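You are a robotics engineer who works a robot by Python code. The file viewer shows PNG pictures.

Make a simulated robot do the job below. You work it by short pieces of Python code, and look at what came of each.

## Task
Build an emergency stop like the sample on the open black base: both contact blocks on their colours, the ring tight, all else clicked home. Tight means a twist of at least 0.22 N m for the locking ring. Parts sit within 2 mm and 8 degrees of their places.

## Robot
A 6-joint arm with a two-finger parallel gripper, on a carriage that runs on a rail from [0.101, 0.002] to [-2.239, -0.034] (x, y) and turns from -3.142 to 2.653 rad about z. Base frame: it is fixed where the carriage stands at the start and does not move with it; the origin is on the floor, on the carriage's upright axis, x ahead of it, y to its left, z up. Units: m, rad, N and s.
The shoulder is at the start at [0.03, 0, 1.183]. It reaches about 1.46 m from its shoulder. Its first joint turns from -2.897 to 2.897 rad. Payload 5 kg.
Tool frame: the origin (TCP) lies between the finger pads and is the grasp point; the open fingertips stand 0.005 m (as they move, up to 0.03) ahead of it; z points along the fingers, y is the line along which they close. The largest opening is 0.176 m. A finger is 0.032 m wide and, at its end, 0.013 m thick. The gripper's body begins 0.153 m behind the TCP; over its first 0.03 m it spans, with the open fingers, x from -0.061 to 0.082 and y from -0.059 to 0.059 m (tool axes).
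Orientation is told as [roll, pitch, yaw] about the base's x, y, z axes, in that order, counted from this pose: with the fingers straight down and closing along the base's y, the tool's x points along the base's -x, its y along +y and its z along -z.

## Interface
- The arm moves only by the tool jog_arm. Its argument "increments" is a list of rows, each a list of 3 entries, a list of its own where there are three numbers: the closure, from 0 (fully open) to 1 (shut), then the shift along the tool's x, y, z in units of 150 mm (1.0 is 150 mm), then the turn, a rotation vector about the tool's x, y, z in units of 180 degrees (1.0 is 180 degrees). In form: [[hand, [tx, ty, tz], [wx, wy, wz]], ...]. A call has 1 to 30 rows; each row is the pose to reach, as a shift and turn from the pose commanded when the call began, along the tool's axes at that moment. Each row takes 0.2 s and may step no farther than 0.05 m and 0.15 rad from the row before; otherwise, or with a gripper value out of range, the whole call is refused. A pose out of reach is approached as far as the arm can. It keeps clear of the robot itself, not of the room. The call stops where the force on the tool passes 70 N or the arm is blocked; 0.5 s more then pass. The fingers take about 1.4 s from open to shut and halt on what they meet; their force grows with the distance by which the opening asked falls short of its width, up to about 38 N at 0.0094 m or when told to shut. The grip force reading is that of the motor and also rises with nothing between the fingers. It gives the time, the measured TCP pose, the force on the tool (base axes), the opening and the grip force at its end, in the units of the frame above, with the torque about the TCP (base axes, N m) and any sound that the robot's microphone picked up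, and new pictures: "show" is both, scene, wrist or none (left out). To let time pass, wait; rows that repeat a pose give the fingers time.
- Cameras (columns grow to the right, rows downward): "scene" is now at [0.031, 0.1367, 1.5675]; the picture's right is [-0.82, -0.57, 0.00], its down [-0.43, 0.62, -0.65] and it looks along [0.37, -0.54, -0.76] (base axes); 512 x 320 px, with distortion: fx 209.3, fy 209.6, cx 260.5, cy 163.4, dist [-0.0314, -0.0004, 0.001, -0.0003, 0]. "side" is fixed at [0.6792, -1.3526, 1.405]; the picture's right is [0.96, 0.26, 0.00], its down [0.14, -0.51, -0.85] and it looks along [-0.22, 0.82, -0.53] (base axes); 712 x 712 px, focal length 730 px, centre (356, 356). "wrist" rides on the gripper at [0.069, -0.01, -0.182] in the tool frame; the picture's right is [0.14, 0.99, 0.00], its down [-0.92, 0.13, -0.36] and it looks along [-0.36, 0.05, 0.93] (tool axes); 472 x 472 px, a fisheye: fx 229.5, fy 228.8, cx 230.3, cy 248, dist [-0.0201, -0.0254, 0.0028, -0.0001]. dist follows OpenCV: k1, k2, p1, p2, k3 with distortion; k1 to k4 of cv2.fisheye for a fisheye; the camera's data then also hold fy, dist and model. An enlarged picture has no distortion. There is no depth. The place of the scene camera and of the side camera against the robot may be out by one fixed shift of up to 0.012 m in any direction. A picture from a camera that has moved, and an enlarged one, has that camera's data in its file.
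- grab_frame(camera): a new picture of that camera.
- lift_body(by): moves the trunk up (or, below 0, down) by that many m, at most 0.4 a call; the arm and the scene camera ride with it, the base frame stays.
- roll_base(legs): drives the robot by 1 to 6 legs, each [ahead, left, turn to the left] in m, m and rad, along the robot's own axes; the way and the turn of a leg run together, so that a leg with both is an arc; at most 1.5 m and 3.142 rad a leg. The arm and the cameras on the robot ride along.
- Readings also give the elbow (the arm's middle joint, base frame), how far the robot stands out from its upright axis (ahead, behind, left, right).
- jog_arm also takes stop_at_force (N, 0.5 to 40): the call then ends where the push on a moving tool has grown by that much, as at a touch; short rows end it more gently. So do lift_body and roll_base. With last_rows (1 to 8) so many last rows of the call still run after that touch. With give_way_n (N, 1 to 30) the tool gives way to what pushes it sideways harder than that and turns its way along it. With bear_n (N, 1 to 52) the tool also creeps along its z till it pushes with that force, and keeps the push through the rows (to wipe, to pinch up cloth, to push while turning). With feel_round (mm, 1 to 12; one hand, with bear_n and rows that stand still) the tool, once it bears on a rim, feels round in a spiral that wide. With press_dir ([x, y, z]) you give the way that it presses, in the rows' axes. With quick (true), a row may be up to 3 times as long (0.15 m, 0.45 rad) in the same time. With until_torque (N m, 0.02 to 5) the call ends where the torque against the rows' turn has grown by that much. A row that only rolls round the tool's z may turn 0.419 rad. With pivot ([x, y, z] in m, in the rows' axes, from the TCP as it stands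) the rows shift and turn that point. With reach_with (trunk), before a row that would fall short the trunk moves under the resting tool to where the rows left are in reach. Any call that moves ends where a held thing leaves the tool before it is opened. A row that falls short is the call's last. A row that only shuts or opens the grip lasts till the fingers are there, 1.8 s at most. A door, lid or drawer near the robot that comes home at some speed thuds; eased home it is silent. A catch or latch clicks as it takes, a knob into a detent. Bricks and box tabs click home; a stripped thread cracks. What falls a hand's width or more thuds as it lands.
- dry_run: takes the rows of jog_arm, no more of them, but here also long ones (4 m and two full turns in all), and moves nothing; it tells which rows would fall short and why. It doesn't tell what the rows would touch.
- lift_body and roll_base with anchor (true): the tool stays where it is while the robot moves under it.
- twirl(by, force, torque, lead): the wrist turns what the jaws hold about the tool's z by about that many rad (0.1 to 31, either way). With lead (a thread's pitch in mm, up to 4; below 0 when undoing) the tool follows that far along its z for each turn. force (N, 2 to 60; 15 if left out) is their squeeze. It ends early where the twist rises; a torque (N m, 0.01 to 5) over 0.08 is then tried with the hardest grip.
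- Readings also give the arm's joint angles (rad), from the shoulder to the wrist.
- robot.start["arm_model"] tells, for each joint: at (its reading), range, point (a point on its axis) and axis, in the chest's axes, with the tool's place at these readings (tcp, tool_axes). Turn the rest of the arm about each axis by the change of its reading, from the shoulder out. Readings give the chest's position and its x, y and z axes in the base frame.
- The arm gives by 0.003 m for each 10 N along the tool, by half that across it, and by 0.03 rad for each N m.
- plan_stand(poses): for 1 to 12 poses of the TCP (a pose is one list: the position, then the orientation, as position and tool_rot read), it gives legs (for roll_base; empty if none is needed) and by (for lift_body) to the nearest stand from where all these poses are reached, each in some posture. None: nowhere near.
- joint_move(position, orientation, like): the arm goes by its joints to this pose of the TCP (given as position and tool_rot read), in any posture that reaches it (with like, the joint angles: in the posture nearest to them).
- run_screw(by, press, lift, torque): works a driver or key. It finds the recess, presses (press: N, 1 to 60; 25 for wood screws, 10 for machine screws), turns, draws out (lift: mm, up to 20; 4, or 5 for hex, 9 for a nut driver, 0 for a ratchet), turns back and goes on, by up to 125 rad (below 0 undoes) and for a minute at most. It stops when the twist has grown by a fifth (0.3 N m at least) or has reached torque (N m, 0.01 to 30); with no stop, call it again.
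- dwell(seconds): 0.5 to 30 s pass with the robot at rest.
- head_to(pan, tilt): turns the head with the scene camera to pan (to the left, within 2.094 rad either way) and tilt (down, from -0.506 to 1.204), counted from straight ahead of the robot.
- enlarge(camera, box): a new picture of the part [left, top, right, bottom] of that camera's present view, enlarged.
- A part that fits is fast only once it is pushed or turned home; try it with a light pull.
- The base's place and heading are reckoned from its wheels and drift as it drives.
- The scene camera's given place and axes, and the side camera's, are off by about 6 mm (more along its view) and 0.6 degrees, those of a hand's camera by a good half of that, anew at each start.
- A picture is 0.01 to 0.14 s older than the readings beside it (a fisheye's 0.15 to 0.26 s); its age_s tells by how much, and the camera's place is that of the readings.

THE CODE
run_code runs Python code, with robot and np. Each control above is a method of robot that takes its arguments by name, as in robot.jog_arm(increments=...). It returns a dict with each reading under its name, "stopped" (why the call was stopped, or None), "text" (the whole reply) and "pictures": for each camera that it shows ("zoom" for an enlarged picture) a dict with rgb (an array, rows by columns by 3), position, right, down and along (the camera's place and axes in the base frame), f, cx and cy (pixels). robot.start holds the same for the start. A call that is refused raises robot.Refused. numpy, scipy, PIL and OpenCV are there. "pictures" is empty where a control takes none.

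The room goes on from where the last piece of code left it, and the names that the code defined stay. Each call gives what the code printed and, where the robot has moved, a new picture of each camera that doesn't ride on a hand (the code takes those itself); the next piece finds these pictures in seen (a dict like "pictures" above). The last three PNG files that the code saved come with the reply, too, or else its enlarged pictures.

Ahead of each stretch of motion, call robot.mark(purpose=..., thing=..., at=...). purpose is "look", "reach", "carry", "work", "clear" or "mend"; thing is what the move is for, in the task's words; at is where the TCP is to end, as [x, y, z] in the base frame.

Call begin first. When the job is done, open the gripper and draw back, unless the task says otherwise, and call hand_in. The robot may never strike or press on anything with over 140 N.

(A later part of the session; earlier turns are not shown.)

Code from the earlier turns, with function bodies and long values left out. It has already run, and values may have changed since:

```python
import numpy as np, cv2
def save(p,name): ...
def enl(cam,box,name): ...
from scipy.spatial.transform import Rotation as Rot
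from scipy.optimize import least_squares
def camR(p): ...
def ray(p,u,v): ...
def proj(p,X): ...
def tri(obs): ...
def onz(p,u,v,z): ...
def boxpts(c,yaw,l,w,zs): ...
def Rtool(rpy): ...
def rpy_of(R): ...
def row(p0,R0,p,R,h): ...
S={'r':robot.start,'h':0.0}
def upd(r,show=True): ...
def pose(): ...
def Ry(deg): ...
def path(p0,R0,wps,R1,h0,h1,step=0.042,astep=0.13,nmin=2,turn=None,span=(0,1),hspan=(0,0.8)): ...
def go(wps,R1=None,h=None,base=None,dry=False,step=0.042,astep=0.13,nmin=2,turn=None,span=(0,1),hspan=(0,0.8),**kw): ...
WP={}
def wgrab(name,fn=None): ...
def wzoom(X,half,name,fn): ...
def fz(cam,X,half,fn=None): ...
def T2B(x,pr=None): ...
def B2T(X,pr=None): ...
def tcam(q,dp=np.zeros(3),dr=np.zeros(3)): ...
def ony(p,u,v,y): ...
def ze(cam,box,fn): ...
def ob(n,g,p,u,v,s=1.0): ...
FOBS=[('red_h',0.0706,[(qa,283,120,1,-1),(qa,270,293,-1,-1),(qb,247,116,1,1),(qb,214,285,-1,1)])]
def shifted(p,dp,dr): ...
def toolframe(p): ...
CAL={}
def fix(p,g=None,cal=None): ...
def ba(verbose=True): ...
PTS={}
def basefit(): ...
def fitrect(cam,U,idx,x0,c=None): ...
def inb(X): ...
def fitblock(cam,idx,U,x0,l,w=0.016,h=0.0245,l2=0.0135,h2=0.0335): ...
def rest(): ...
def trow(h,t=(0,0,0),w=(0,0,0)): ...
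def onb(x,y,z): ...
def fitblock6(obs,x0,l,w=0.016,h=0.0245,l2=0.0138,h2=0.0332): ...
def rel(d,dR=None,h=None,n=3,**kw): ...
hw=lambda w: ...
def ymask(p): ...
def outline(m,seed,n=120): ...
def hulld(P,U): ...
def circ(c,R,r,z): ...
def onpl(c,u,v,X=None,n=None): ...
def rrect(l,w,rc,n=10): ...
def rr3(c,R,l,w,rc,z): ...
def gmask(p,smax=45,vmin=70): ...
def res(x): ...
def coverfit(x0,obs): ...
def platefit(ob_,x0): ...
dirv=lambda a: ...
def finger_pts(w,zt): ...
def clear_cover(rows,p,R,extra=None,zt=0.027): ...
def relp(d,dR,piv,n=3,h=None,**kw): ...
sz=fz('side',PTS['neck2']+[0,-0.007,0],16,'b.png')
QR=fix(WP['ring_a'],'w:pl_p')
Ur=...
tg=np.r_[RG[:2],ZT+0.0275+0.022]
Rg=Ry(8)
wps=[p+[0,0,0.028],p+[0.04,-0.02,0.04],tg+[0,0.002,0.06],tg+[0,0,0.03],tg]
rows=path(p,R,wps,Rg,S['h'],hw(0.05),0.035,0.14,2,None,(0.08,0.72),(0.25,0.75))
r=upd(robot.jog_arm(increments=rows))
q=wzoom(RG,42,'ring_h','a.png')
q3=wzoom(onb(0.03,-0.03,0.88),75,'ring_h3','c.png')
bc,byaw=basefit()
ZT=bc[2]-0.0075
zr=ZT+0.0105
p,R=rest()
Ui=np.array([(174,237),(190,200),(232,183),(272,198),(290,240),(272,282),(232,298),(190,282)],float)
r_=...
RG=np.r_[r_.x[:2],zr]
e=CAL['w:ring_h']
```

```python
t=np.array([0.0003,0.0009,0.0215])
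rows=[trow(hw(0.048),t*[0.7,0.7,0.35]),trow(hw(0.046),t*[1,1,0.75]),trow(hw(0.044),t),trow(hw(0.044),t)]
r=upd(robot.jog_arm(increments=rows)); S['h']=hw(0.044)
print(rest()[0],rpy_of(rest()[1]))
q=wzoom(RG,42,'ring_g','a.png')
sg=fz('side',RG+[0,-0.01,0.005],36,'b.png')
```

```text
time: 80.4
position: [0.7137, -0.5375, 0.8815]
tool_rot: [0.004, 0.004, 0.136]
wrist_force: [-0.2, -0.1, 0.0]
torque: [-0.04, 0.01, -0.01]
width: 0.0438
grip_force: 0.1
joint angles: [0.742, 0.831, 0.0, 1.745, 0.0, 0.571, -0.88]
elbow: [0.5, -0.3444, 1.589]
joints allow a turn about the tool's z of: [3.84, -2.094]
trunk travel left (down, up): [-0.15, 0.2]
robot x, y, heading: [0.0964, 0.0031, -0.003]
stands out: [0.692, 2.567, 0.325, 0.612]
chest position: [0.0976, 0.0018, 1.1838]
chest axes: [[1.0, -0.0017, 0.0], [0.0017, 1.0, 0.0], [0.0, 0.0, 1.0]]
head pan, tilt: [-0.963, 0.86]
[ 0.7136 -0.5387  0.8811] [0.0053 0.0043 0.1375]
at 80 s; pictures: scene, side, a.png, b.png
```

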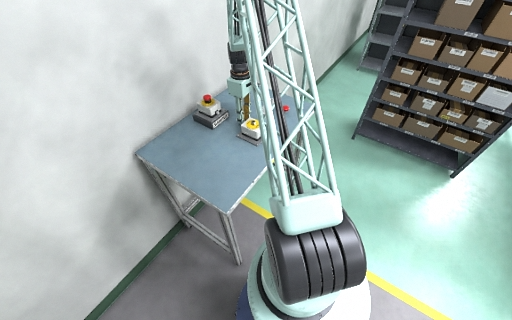

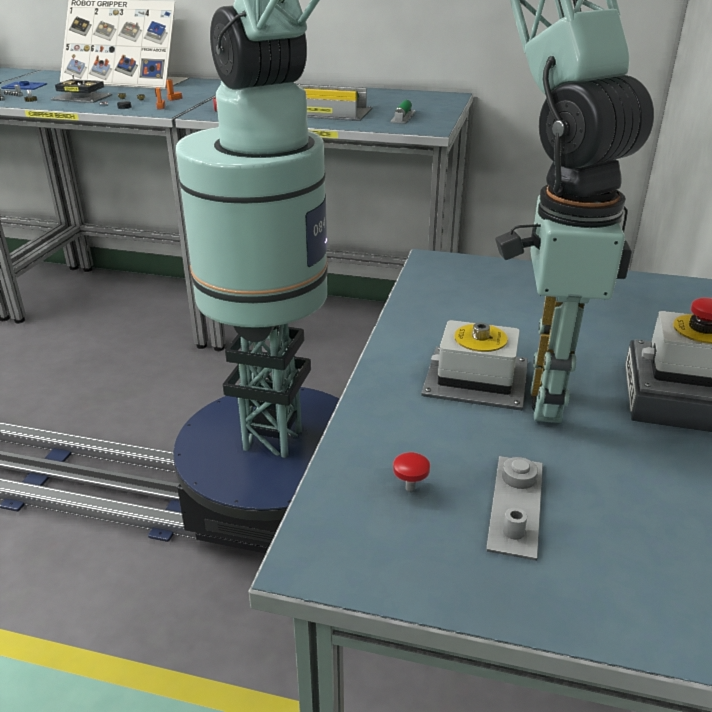

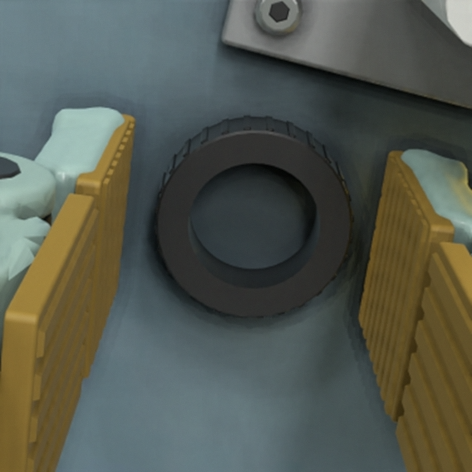

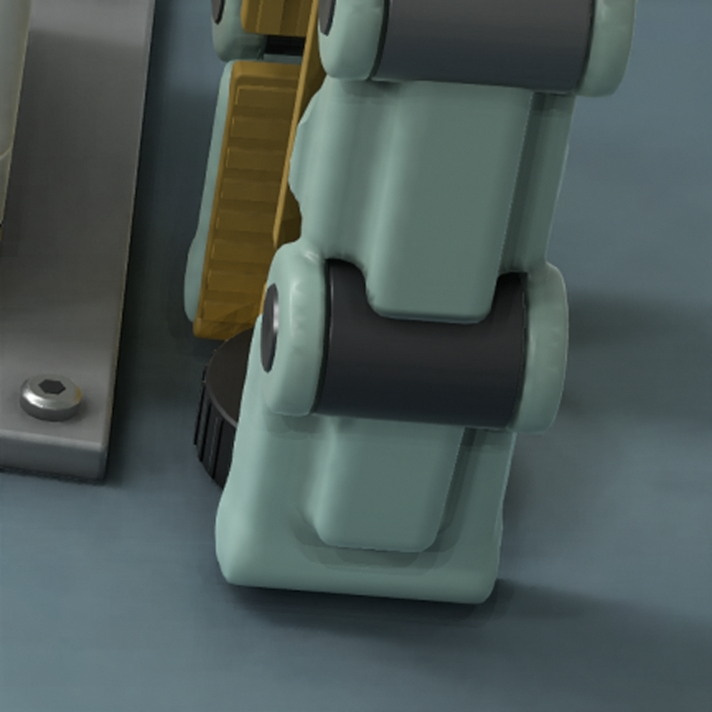

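```python
def TC(q): return tcam(q,CAL['wrist'][:3],CAL['wrist'][3:])
def circ_tool(q,U,z,r0=0.011,freez=False):
    c=TC(q); U=np.array(U,float)
    if freez:
        r_=least_squares(lambda x:hulld(proj(c,circ(x,np.eye(3),r0,0)),U),[0,0,z],x_scale=0.001)
    else:
        r_=least_squares(lambda x:hulld(proj(c,circ(np.array([x[0],x[1],z]),np.eye(3),x[2],0)),U),[0,0,r0],x_scale=0.001)
    return r_.x,np.round(r_.fun,1)
p,R=rest()
x,f=circ_tool(q,[(189,222),(208,180),(254,163),(298,181),(317,226),(298,271),(252,289),(207,270)],p[2]-zr); print(p[2]-zr,x,f)
for (uu,s) in [((136,119),-1),((116,293),-1),((389,153),1),((358,320),1)]: print(ony(TC(q),*uu,s*0.0221))
if np.hypot(x[0],x[1])<0.0016:
    r=upd(robot.jog_arm(increments=[trow(hw(0.036)),trow(1.0)])); S['h']=1.0
    q=wzoom(RG,42,'ring_c','a.png')
```

```text
0.01875494398486377 [0.001  0.0003 0.0112] [-1.3  0.7  0.8 -0.1 -1.1  0.4  1.1 -0.2]
[ 0.0147 -0.0221  0.0286]
[-0.0166 -0.0221  0.0245]
[0.0156 0.0221 0.0247]
[-0.0161  0.0221  0.025 ]
time: 81.4
position: [0.7138, -0.5375, 0.8818]
tool_rot: [0.002, 0.004, 0.136]
wrist_force: [-0.4, 0.8, 1.3]
mean force: [-0.02, 0.2, 0.37]
torque: [0.03, 0.0, -0.02]
width: 0.0341
grip_force: 37.2
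joint angles: [0.742, 0.831, 0.0, 1.745, 0.0, 0.571, -0.88]
elbow: [0.5, -0.3444, 1.589]
joints allow a turn about the tool's z of: [3.84, -2.094]
trunk travel left (down, up): [-0.15, 0.2]
robot x, y, heading: [0.0964, 0.0031, -0.003]
stands out: [0.692, 2.567, 0.325, 0.612]
chest position: [0.0975, 0.0017, 1.1838]
chest axes: [[1.0, -0.0017, 0.0], [0.0017, 1.0, 0.0001], [0.0, -0.0001, 1.0]]
head pan, tilt: [-0.963, 0.86]
at 81 s; pictures: scene, side, a.png
```

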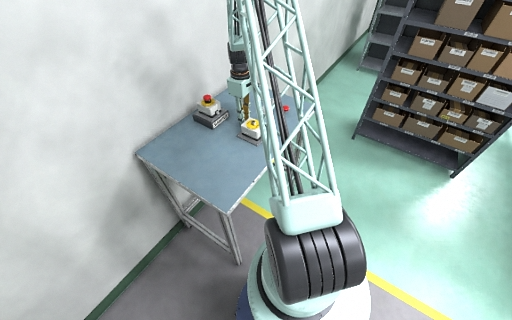

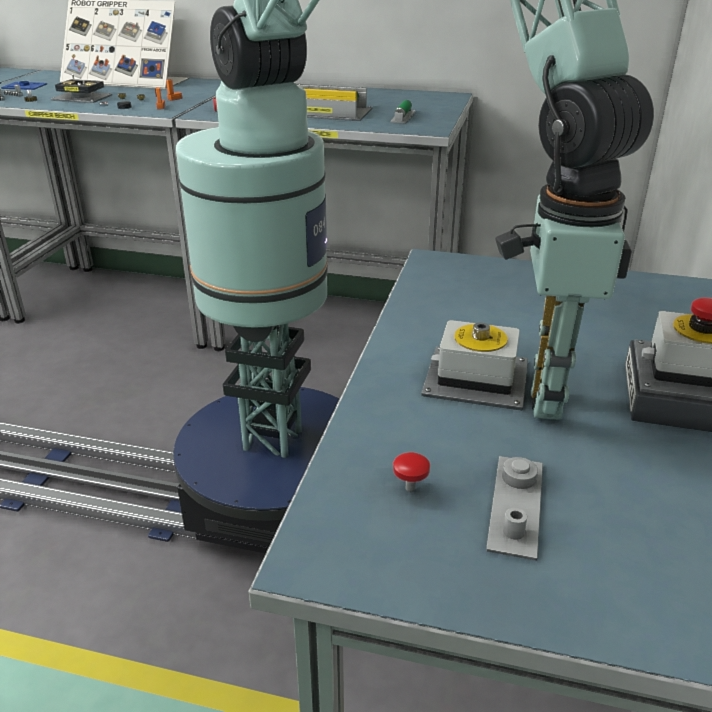

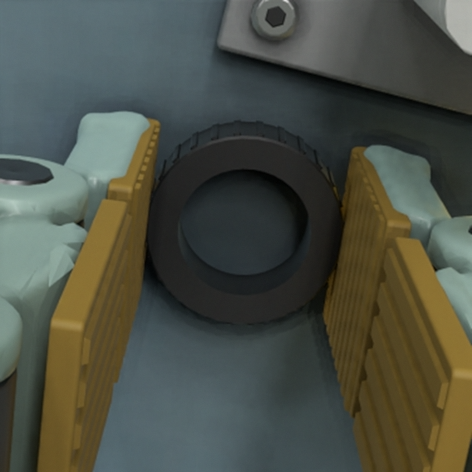

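```python
p,R=rest()
x,f=circ_tool(q,[(180,228),(199,186),(245,169),(289,187),(308,231),(289,277),(244,295),(198,276)],0.019); print(x,f)
RH=np.array([x[0],x[1],0.0295])
NK=PTS['neck2'].copy(); ZN=NK[2]
Rg=Ry(98); tg=NK+[0,0,0.0045]-Rg@RH; print(tg)
wps=[p+[0,0,0.05],p+[-0.02,0.01,0.098],tg+[0.025,-0.012,0.017],tg+[0.003,-0.001,0.009],tg]
rows=path(p,R,wps,Rg,1.0,1.0,0.035,0.14,2,None,(0.25,0.92))
S['h']=hw(0.034); c=clear_cover([[hw(0.034),a,b] for _,a,b in rows],p,R,circ(RH,np.eye(3),0.017,0),zt=0.0265); S['h']=1.0; print(c)
robot.mark(purpose='carry',thing='locking ring',at=list(map(float,tg-[0,0,0.0045])))
if min(c[:-2])>=6:
    r=upd(robot.jog_arm(increments=rows+[rows[-1]]))
    print(rest()[0],rpy_of(rest()[1]))
    q=wzoom(T2B([0,0,0.028]),36,'ring_p','a.png')
    sg=fz('side',NK+[0,-0.007,0.003],30,'b.png')
    q3=wzoom(T2B([0.02,0,0.04]),100,'ring_p3','c.png')
```

```text
[-0.0003 -0.0001  0.0113] [-1.4  0.7  0.9 -0.1 -1.2  0.3  1.1 -0.2]
[ 0.6185 -0.4906  0.9675]
[22, 22, 22, 22, 24, 22, 19, 20, 26, 34, 36, 33, 26, 24, 22, 20, 15, 10, 7]
time: 85.6
position: [0.6179, -0.4906, 0.9672]
tool_rot: [0.004, 0.006, 1.714]
wrist_force: [0.3, -0.7, -0.7]
torque: [-0.05, -0.03, 0.01]
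width: 0.0341
grip_force: 37.2
joint angles: [0.782, 0.627, 0.0, 1.986, -0.014, 0.525, -2.485]
elbow: [0.4219, -0.2939, 1.681]
joints allow a turn about the tool's z of: [5.411, -0.524]
trunk travel left (down, up): [-0.15, 0.2]
robot x, y, heading: [0.0964, 0.0031, -0.003]
stands out: [0.594, 2.567, 0.325, 0.579]
chest position: [0.0976, 0.0018, 1.1838]
chest axes: [[1.0, -0.0016, -0.0001], [0.0016, 1.0, 0.0], [0.0001, 0.0, 1.0]]
head pan, tilt: [-0.963, 0.86]
[ 0.6177 -0.4898  0.9647] [0.0031 0.0082 1.7144]
at 86 s; pictures: scene, side, a.png, b.png, c.png
```

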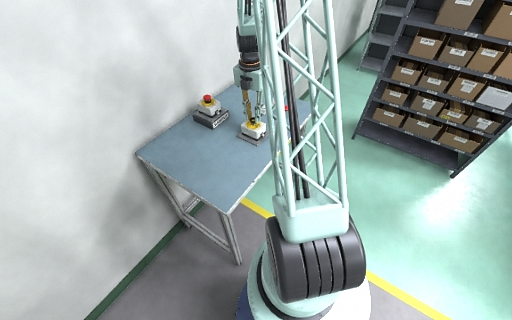

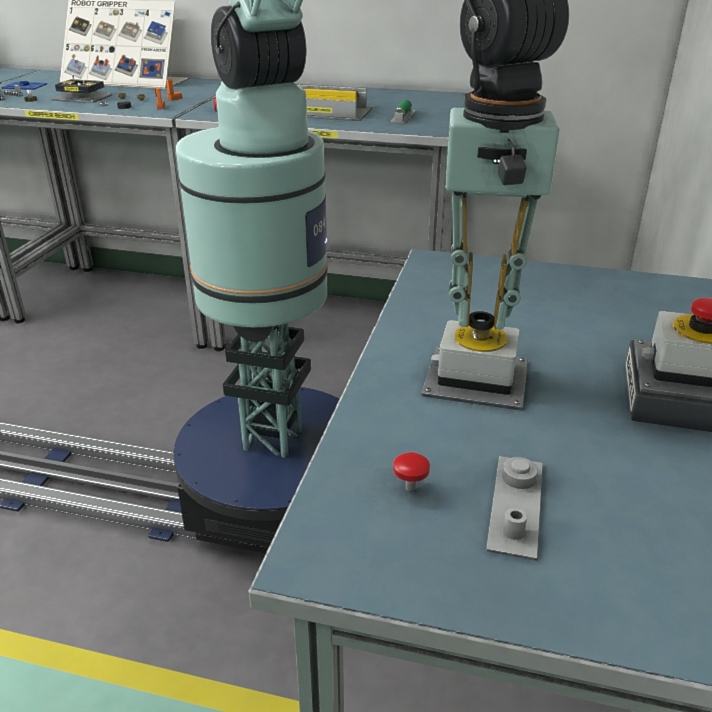

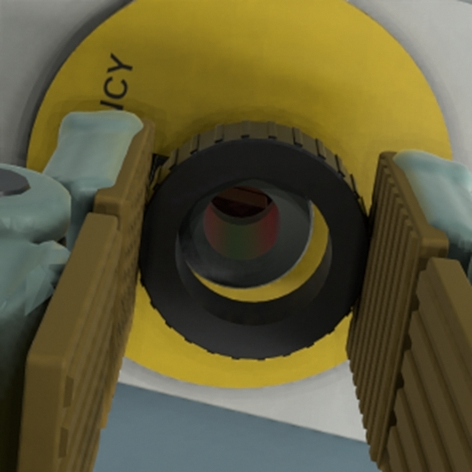

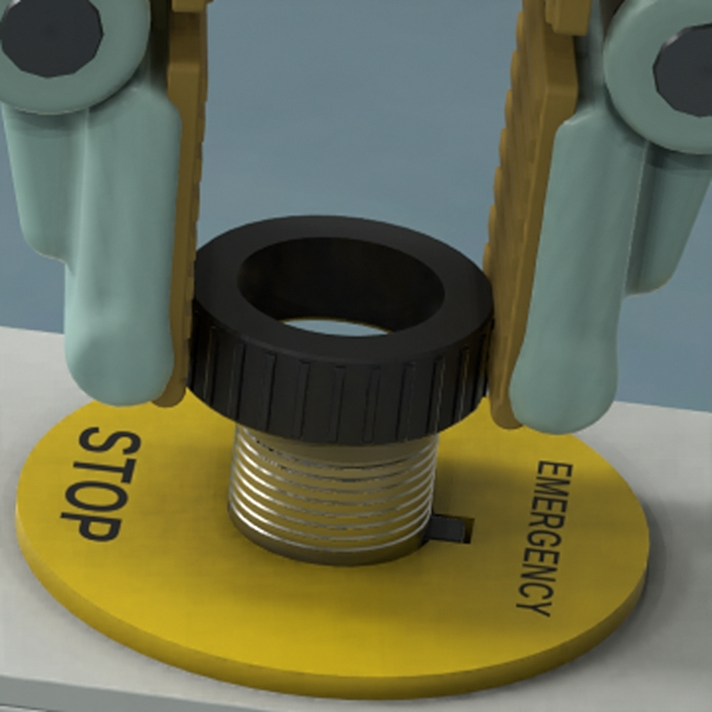

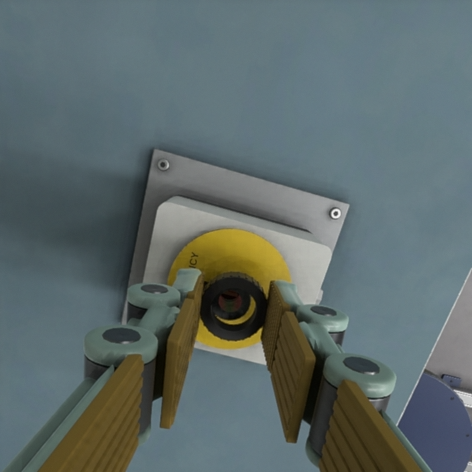

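```python
def aligned(q,uvw,sg):
    Q=fix(q); Q=shifted(Q,NK-onz(Q,*uvw,NK[2]),np.zeros(3))
    SG=fix(sg,'side'); o,d=ray(fix(SREF[0],'side'),*SREF[1]); m=NK-o
    return Q,shifted(SG,m-d*(m@d),np.zeros(3))
SREF=(sz,(335,392))
Q,SG=aligned(q,(241,223),sg)
print(np.array(Q['position'])-fix(q)['position'],np.array(SG['position'])-fix(sg,'side')['position'])
X,e=tri([(Q,254,252),(SG,341,287)]); print('ring top rel neck',X-NK,e)
def res(x):
    R=Rot.from_rotvec([x[3],x[4],0]).as_matrix(); c=x[:3]
    return np.r_[hulld(proj(Q,circ(c,R,0.0112,0)),np.array([(176,250),(254,326),(332,257),(308,306),(198,302),(310,200)],float)),
      hulld(proj(Q,circ(c,R,0.0112,-0.0105)),np.array([(245,302),(328,238),(305,281),(200,283)],float)),
      hulld(proj(SG,circ(c,R,0.0112,0)),np.array([(238,280),(330,237),(445,295),(350,337),(275,243),(405,258),(275,319),(415,326)],float)),
      hulld(proj(SG,circ(c,R,0.0168,0)),np.array([(335,216),(250,228),(440,243),(345,362)],float)),
      hulld(proj(SG,circ(c,R,0.0168,-0.0105)),np.array([(345,445),(250,427),(430,434)],float))]
r_=least_squares(res,np.r_[X,0,0],x_scale=[.001]*3+[.02]*2); print(r_.x[:3]-NK,r_.x[3:],np.round(r_.fun,1))
```

```text
[-0.0009 -0.0004  0.    ] [0.0003 0.     0.    ]
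ring top rel neck [-0.0015 -0.0003  0.0137] [0.0003, 0.0003]
[-0.0015  0.0002  0.0133] [-0.0016  0.0206] [-1.2  1.3  4.4  3.7 -1.5  3.5  1.5  3.4  1.4  2.1 -2.7  1.9  5.9  0.3
  1.1 -0.5 -1.5  0.4 -0.3 -6.4  0.4  0.7 -0.1 -0.3  0.4]
at 86 s; pictures: none, as the robot has not moved
```

```python
p,R=rest()
ds=[[0.0015,0,-0.001]]+[[0.0017,0,-z] for z in [0.003,0.005,0.007,0.009,0.011]]
r=upd(robot.jog_arm(increments=[trow(1.0,R.T@d) for d in ds],stop_at_force=5))
print(rest()[0],rpy_of(rest()[1]))
q=wzoom(T2B([0,0,0.028]),36,'ring_p2','a.png')
sg=fz('side',NK+[0,-0.007,0.003],30,'b.png')
```

```text
time: 87.2
position: [0.6192, -0.4905, 0.9561]
tool_rot: [-0.003, 0.003, 1.711]
wrist_force: [0.0, 0.3, 0.0]
torque: [-0.03, 0.04, -0.02]
width: 0.0341
grip_force: 37.8
joint angles: [0.784, 0.641, 0.0, 1.988, 0.003, 0.508, -2.501]
elbow: [0.4258, -0.299, 1.6759]
joints allow a turn about the tool's z of: [5.411, -0.524]
trunk travel left (down, up): [-0.15, 0.2]
robot x, y, heading: [0.0964, 0.0031, -0.003]
stands out: [0.593, 2.567, 0.325, 0.579]
chest position: [0.0976, 0.0018, 1.1838]
chest axes: [[1.0, -0.0017, -0.0001], [0.0017, 1.0, 0.0001], [0.0001, -0.0001, 1.0]]
head pan, tilt: [-0.963, 0.86]
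[ 0.6202 -0.4894  0.9543] [-0.0053  0.0041  1.7132]
at 87 s; pictures: scene, side, a.png, b.png
```

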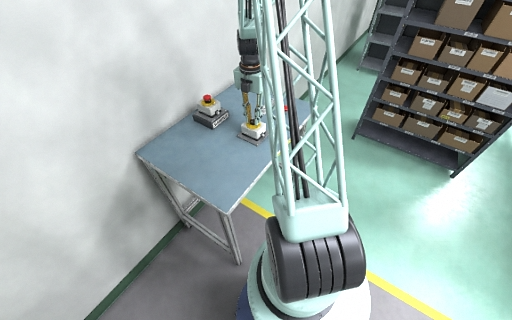

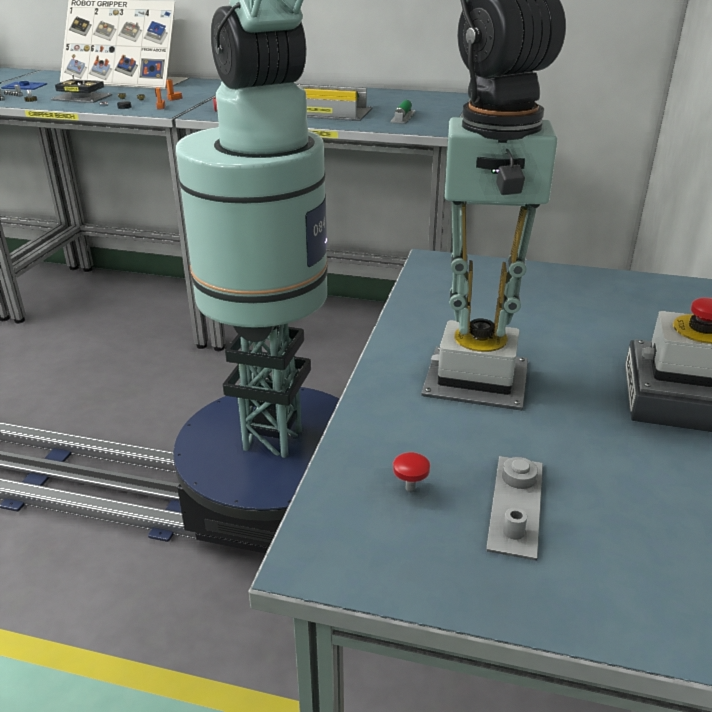

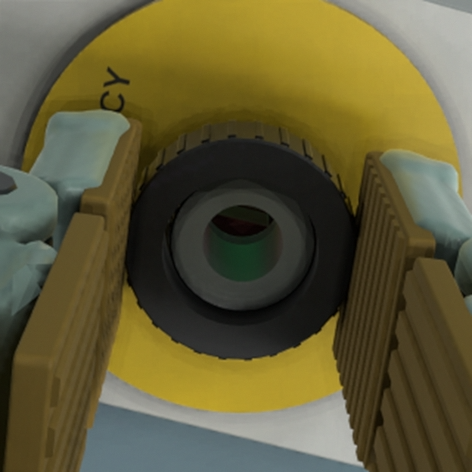

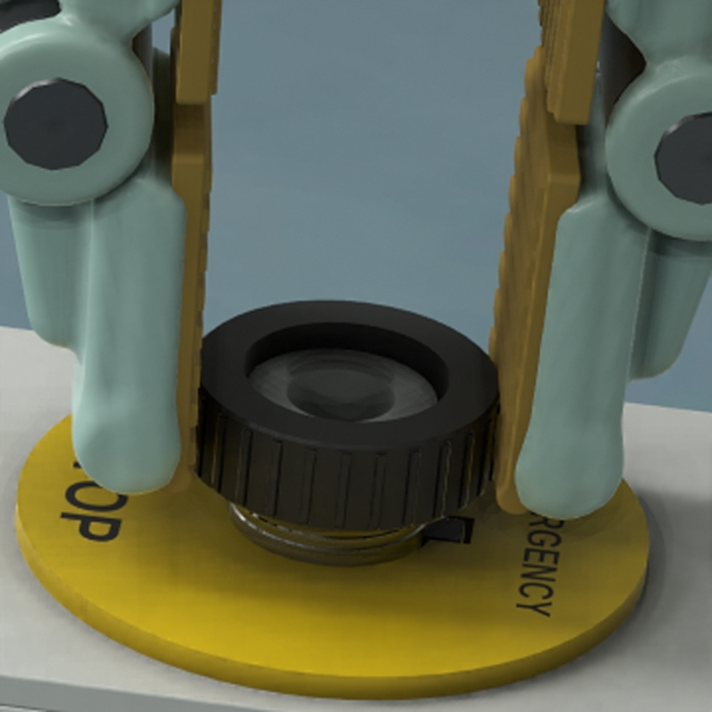

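```python
p,R=rest()
ds=[[-0.0003,0,-z] for z in [0.0015,0.003,0.0045,0.006,0.0075,0.009]]
r=upd(robot.jog_arm(increments=[trow(1.0,R.T@d) for d in ds],stop_at_force=4))
print(rest()[0],rpy_of(rest()[1]))
q=wzoom(T2B([0,0,0.028]),36,'ring_p4','a.png')
sg=fz('side',NK+[0,-0.007,0.003],30,'b.png')
```

```text
time: 88.4
position: [0.618, -0.4908, 0.9543]
tool_rot: [-0.004, 0.004, 1.714]
wrist_force: [0.2, 1.0, -0.7]
torque: [0.05, 0.04, -0.02]
width: 0.0341
grip_force: 37.6
joint angles: [0.784, 0.644, 0.0, 1.99, 0.002, 0.503, -2.501]
elbow: [0.4273, -0.3005, 1.6742]
joints allow a turn about the tool's z of: [5.411, -0.524]
trunk travel left (down, up): [-0.15, 0.2]
robot x, y, heading: [0.0964, 0.0031, -0.003]
stands out: [0.593, 2.568, 0.325, 0.579]
chest position: [0.0975, 0.0018, 1.1838]
chest axes: [[1.0, -0.0016, 0.0], [0.0016, 1.0, 0.0], [0.0, 0.0, 1.0]]
head pan, tilt: [-0.963, 0.86]
stopped in row 3: the force on the tool changed by as much as was asked; the commanded pose now lies on the row's line, as far along as the tool got
[ 0.6193 -0.4902  0.9531] [-0.0051  0.0039  1.7124]
at 88 s; pictures: scene, side, a.png, b.png
```

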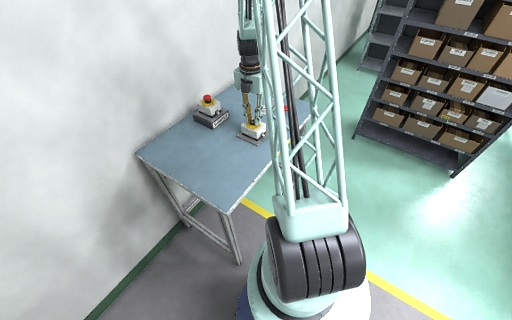

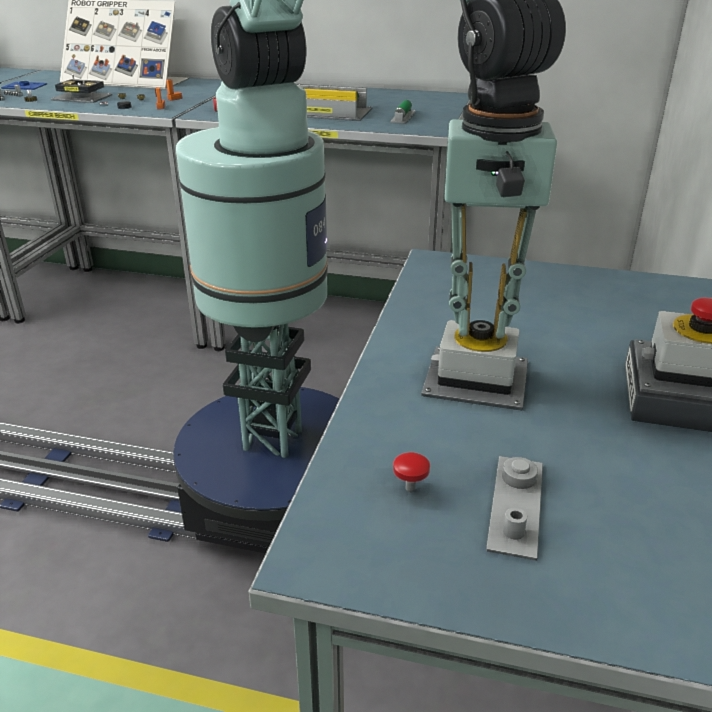

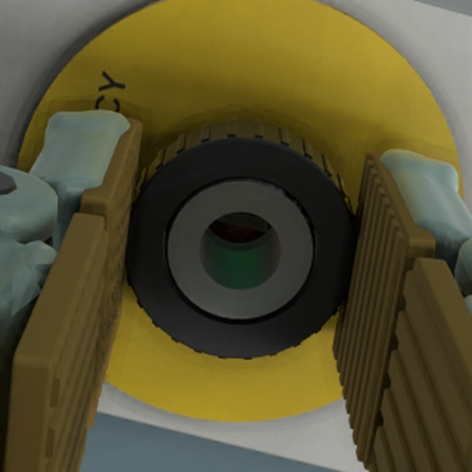

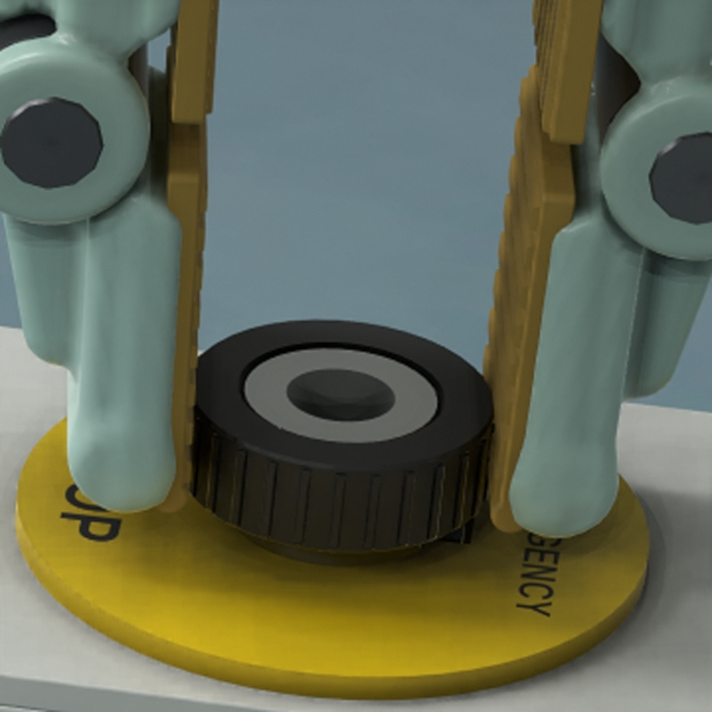

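```python
robot.mark(purpose='work',thing='locking ring',at=[0.6185,-0.4904,0.949])
r=upd(robot.twirl(by=26,force=20,torque=0.3,lead=1.5))
print(rest()[0],rpy_of(rest()[1]))
q=wzoom(T2B([0,0,0.028]),36,'ring_t','a.png')
sg=fz('side',NK+[0,-0.007,0.003],30,'b.png')
```

```text
time: 95.8
position: [0.6182, -0.4919, 0.9512]
tool_rot: [-0.005, 0.005, 2.932]
wrist_force: [0.1, 0.4, -1.1]
torque: [-0.2, 0.31, -0.07]
width: 0.0341
grip_force: 37.8
joint angles: [0.787, 0.646, 0.0, 1.986, 0.01, 0.506, 2.552]
elbow: [0.4275, -0.3006, 1.6756]
trunk travel left (down, up): [-0.15, 0.2]
robot x, y, heading: [0.0964, 0.0031, -0.003]
stands out: [0.61, 2.567, 0.325, 0.564]
chest position: [0.0974, 0.0018, 1.1838]
chest axes: [[1.0, -0.0017, 0.0001], [0.0017, 1.0, 0.0001], [-0.0001, -0.0001, 1.0]]
head pan, tilt: [-0.963, 0.86]
heard: pop
fingers rolled: 5.061
strokes: 2
stopped: it has come off its thread and is still held
[ 0.6176 -0.491   0.9516] [-0.0039  0.0041  2.9342]
at 96 s; pictures: scene, side, a.png, b.png
```

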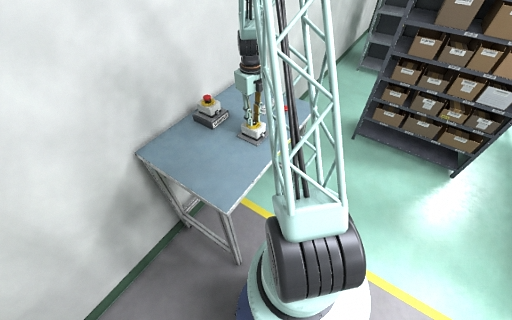

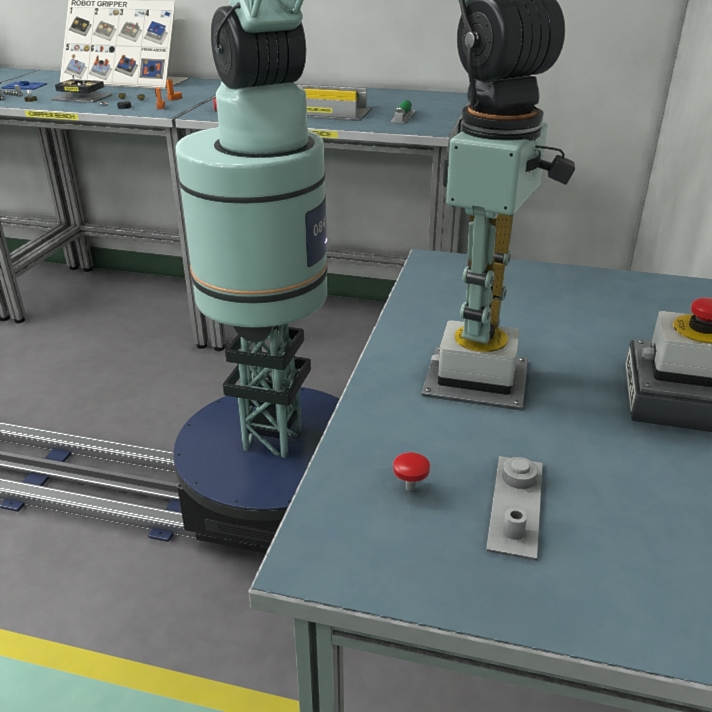

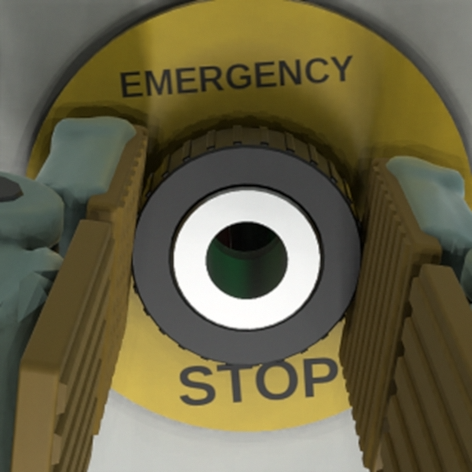

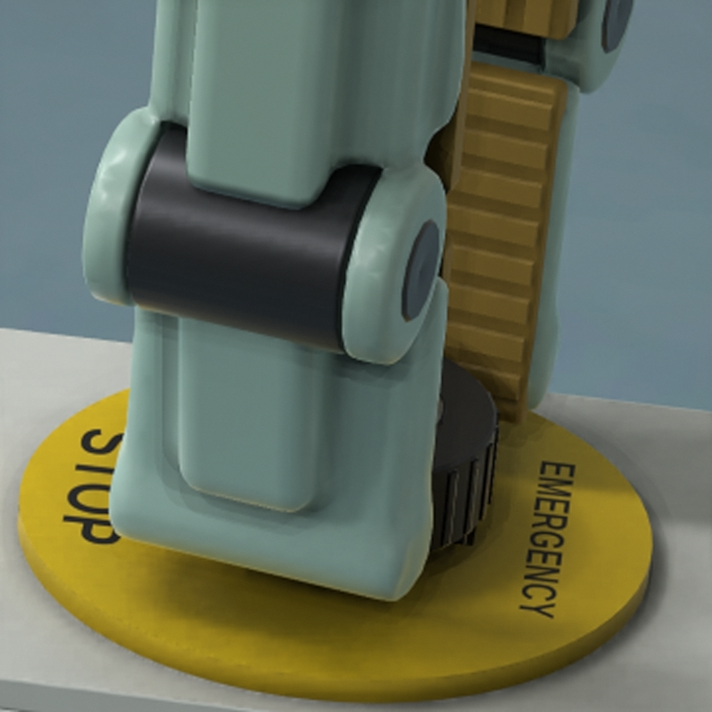

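```python
print(r['text'][-400:])
sa=fz('side',onb(0,0.0,0.895),58,'a.png')
sb=fz('scene',onb(0,0.0,0.9),16,'b.png')
qc_=wzoom(T2B([0.02,0,0.05]),100,'ring_t3','c.png')
```

```text
-0.3006, 1.6756]
trunk travel left (down, up): [-0.15, 0.2]
robot x, y, heading: [0.0964, 0.0031, -0.003]
stands out: [0.61, 2.567, 0.325, 0.564]
chest position: [0.0974, 0.0018, 1.1838]
chest axes: [[1.0, -0.0017, 0.0001], [0.0017, 1.0, 0.0001], [-0.0001, -0.0001, 1.0]]
head pan, tilt: [-0.963, 0.86]
heard: pop
fingers rolled: 5.061
strokes: 2
stopped: it has come off its thread and is still held
at 96 s; pictures: a.png, b.png, c.png
```

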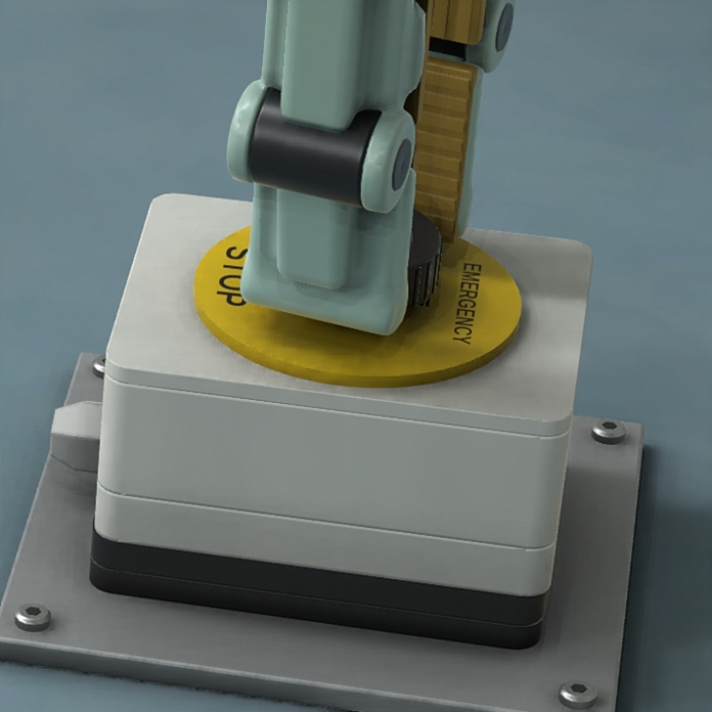

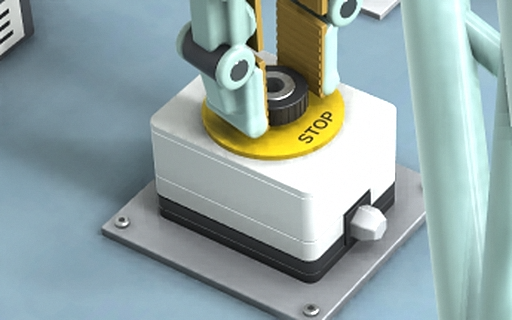

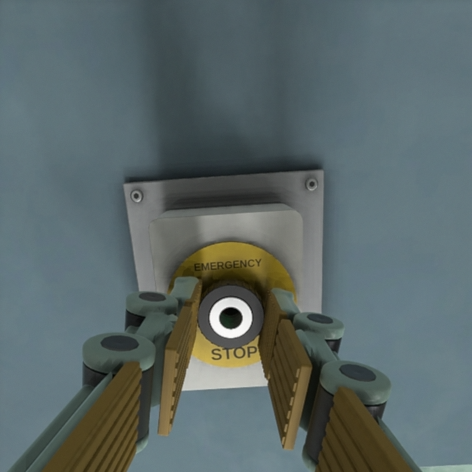

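```python
r=upd(robot.dwell(seconds=0.5))
print(rest()[0],rpy_of(rest()[1]))
sb2=robot.enlarge(camera='side',box=[490,335,540,400])['pictures']['zoom']; save(sb2,'a.png')
sb3=robot.enlarge(camera='side',box=[420,335,470,400])['pictures']['zoom']; save(sb3,'b.png')
q=wzoom(T2B([0,0,0.028]),36,'ring_t2','c.png')
```

```text
time: 96.4
position: [0.6182, -0.4917, 0.9509]
tool_rot: [0.002, 0.007, 2.934]
wrist_force: [0.2, 0.7, -0.5]
mean force: [0.29, 1.27, 1.14]
torque: [0.03, 0.0, 0.03]
width: 0.0341
grip_force: 37.6
joint angles: [0.785, 0.646, 0.0, 1.99, 0.003, 0.501, 2.559]
elbow: [0.4275, -0.3006, 1.6756]
trunk travel left (down, up): [-0.15, 0.2]
robot x, y, heading: [0.0964, 0.0031, -0.003]
stands out: [0.61, 2.567, 0.325, 0.562]
chest position: [0.0975, 0.0019, 1.1838]
chest axes: [[1.0, -0.0017, 0.0], [0.0017, 1.0, -0.0001], [0.0, 0.0001, 1.0]]
head pan, tilt: [-0.963, 0.86]
[ 0.6179 -0.4891  0.9514] [-0.0009  0.0057  2.936 ]
at 96 s; pictures: scene, side, a.png, b.png, c.png
```

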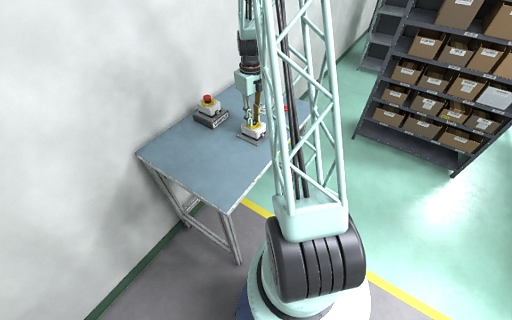

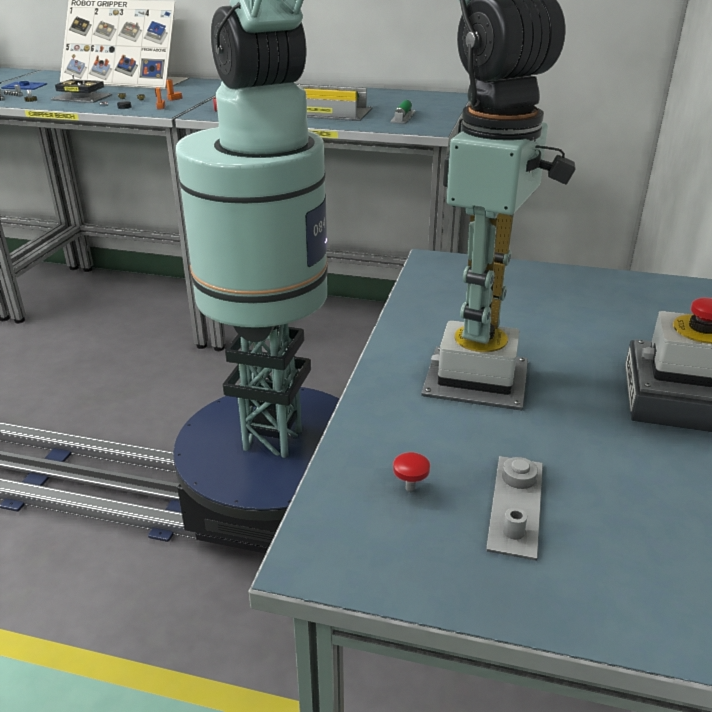

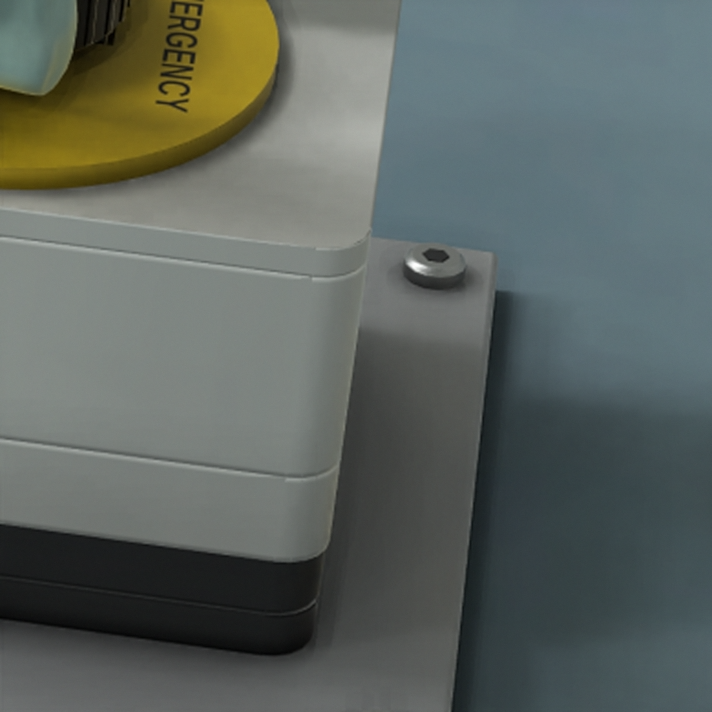

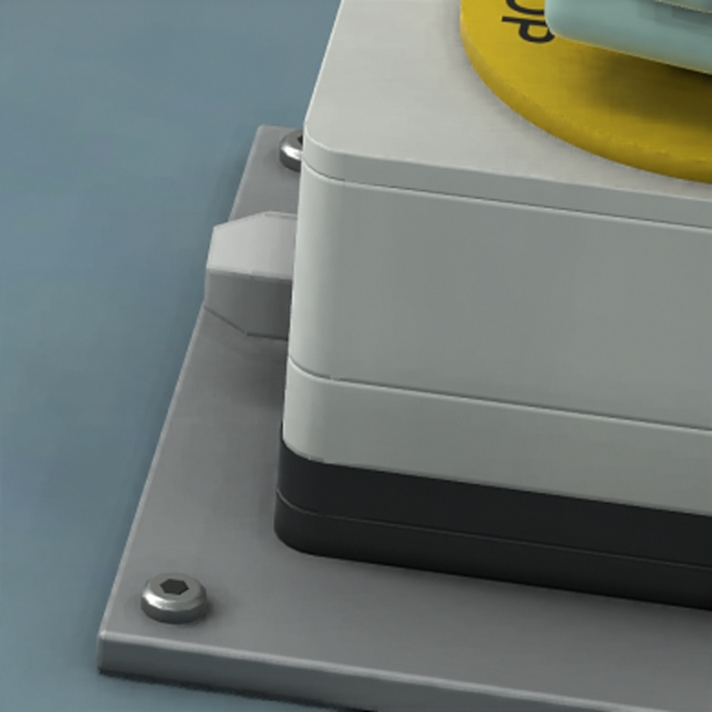

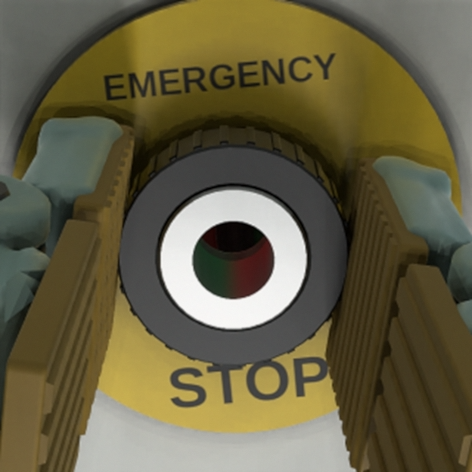

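```python
def edgefit(q,c0,R0_,r0,sign,win=6,mask=None,thr=6):
    """fit a circle (centre in the tool frame, free z) to radial edges"""
    c=TC(q); g=cv2.GaussianBlur(q['rgb'].astype(np.float32),(0,0),1.0); g=g.mean(2) if mask is None else mask(g)
    from scipy.ndimage import map_coordinates
    x=np.array(c0,float)
    for it in range(4):
        P=proj(c,circ(x,R0_,r0,0)); m=proj(c,x)[0]; U=[]
        for u in P:
            n=(u-m)/np.linalg.norm(u-m); s=np.arange(-win,win+.01,0.25); L=u+s[:,None]*n
            if L.min()<2 or L.max()>469: continue
            d=sign*np.gradient(map_coordinates(g,[L[:,1],L[:,0]],order=1))*4; k=d.argmax()
            if d[k]>thr and 0<k<len(s)-1: U.append(L[k])
        U=np.array(U)
        r_=least_squares(lambda y:hulld(proj(c,circ(y,R0_,r0,0)),U),x,x_scale=0.001,loss='cauchy',f_scale=0.7); x=r_.x; win=max(3,win-2)
    return x,len(U),float(np.median(np.abs(r_.fun)))
yel=lambda g:(g[...,0]+g[...,1])/2-g[...,2]
for k in ['ring_p2','ring_p4','ring_t','ring_t2']:
    qq=WP[k]
    print(k,'plate',edgefit(qq,[0,0,0.034 if k!='ring_p2' else 0.037],np.eye(3),0.035,-1,12,yel),'bore',edgefit(qq,[0,0,0.019],np.eye(3),0.006,1,10,thr=2))
```

```text
ring_p2 plate (array([0.0008, 0.0002, 0.0365]), 65, 0.24851742141601108) bore (array([-0.0002,  0.0005,  0.023 ]), 120, 0.24372278499996014)
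ring_p4 plate (array([ 0.001 , -0.0003,  0.0325]), 64, 0.2530821936688028) bore (array([-0.0001,  0.    ,  0.019 ]), 120, 0.2243448374418051)
ring_t plate (array([0.0009, 0.0003, 0.0315]), 60, 0.01422201998209971) bore (array([-0.0004,  0.0001,  0.0186]), 120, 0.03783942940495422)
ring_t2 plate (array([0.0009, 0.0003, 0.0311]), 66, 0.2445153450180122) bore (array([-0.0002,  0.0001,  0.0183]), 120, 0.007057357162306488)
at 96 s; pictures: none, as the robot has not moved
```

```python
robot.mark(purpose='work',thing='locking ring',at=[0.6185,-0.4904,0.948])
r=upd(robot.twirl(by=20,force=12,lead=1.5))
S['h']=hw(r['width'])
print(rest()[0],rpy_of(rest()[1]))
q=wzoom(T2B([0,0,0.028]),36,'ring_t4','a.png')
sg=fz('side',NK+[0,-0.007,0.003],30,'b.png')
sa=fz('side',onb(0,0.0,0.895),58,'c.png')
```

```text
time: 173.0
position: [0.6182, -0.4913, 0.949]
tool_rot: [-0.002, 0.016, 1.162]
wrist_force: [-0.9, -0.2, 0.4]
mean force: [0.12, 0.16, 0.09]
torque: [0.01, -0.01, 0.0]
width: 0.0499
grip_force: 0.1
joint angles: [0.778, 0.649, 0.0, 1.995, -0.024, 0.489, -1.922]
elbow: [0.4307, -0.3005, 1.6734]
trunk travel left (down, up): [-0.15, 0.2]
robot x, y, heading: [0.0964, 0.0031, -0.003]
stands out: [0.595, 2.567, 0.325, 0.575]
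chest position: [0.0975, 0.0018, 1.1838]
chest axes: [[1.0, -0.0017, 0.0], [0.0017, 1.0, 0.0], [0.0, 0.0, 1.0]]
head pan, tilt: [-0.963, 0.86]
heard: snap
fingers rolled: 14.312
strokes: 9
stopped: it turns too hard, or the strokes slip, at about 0.72 N m
[ 0.6191 -0.4903  0.9481] [-0.0042  0.0141  1.1633]
at 173 s; pictures: scene, side, a.png, b.png, c.png
```

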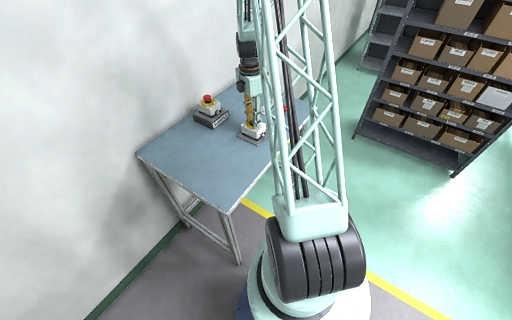

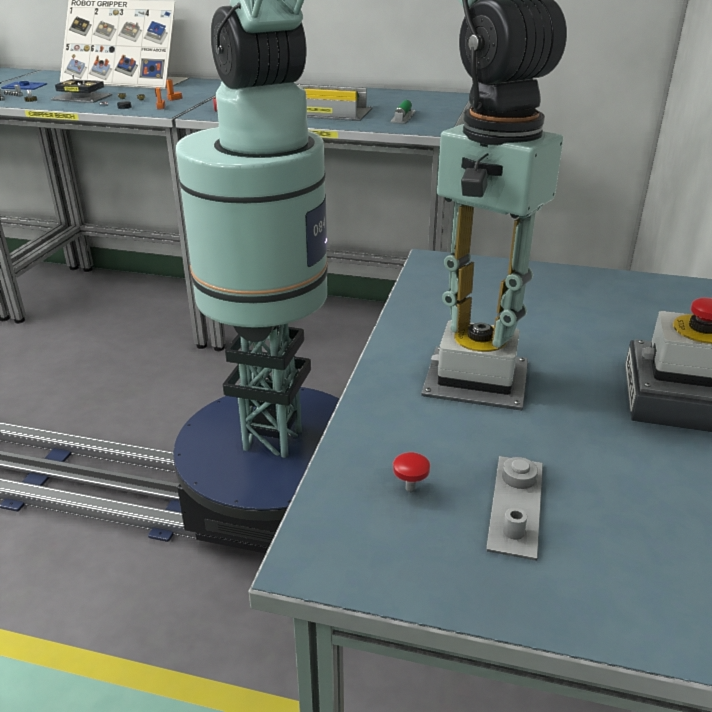

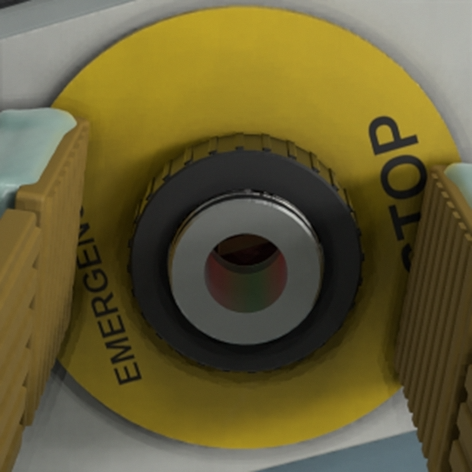

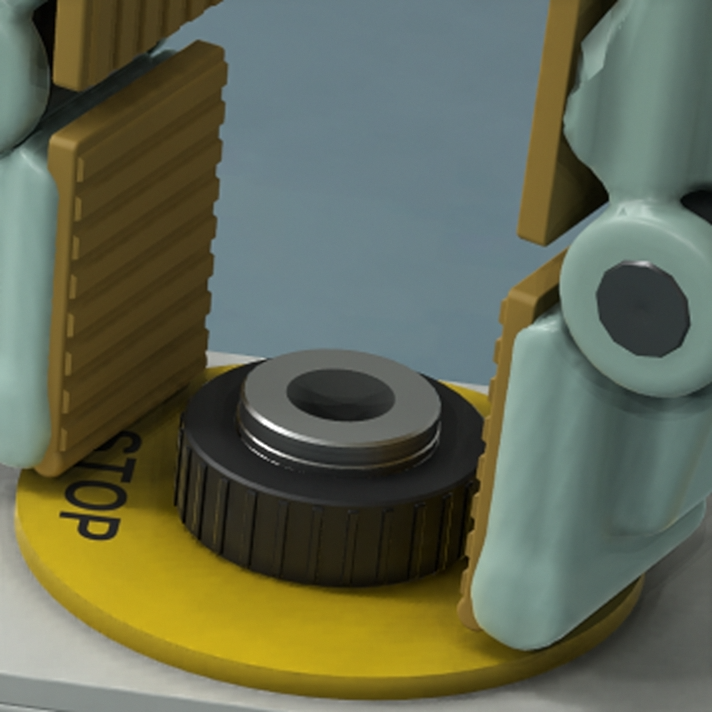

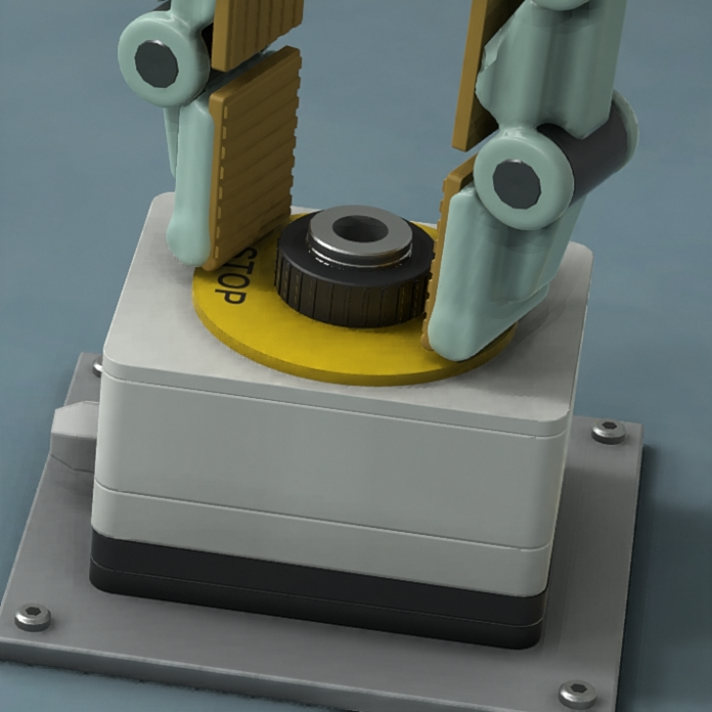

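```python
SG=aligned(q,(246,273),sg)[1]
def res(x):
    c=np.r_[NK[:2],0]; I=np.eye(3)
    return np.r_[hulld(proj(SG,circ(c,I,0.0168,x[0])),np.array([(335,504),(260,488),(420,496),(200,450)],float)),hulld(proj(SG,circ(c,I,0.0168,x[1])),np.array([(335,586),(260,573),(420,578),(200,543)],float)),
       hulld(proj(SG,circ(c,I,0.035,x[2])),np.array([(350,677),(200,655),(480,668)],float))]
r_=least_squares(res,[0.929,0.918,0.918],x_scale=0.001); print('ring top, ring bottom, plate top vs neck top',r_.x-NK[2],np.round(r_.fun,1))
sm=fz('side',[0.576,-0.738,0.872],30,'a.png')
cm=fz('scene',[0.576,-0.738,0.875],10,'b.png')
ss=robot.enlarge(camera='side',box=[660,285,712,345])['pictures']['zoom']; save(ss,'c.png')
```

```text
ring top, ring bottom, plate top vs neck top [-0.0044 -0.0151 -0.0158] [ 1.1  0.4 -0.7 -1.3 -0.7 -0.4  0.6  0.7 -0.8  1.  -0.1]
at 173 s; pictures: a.png, b.png, c.png
```

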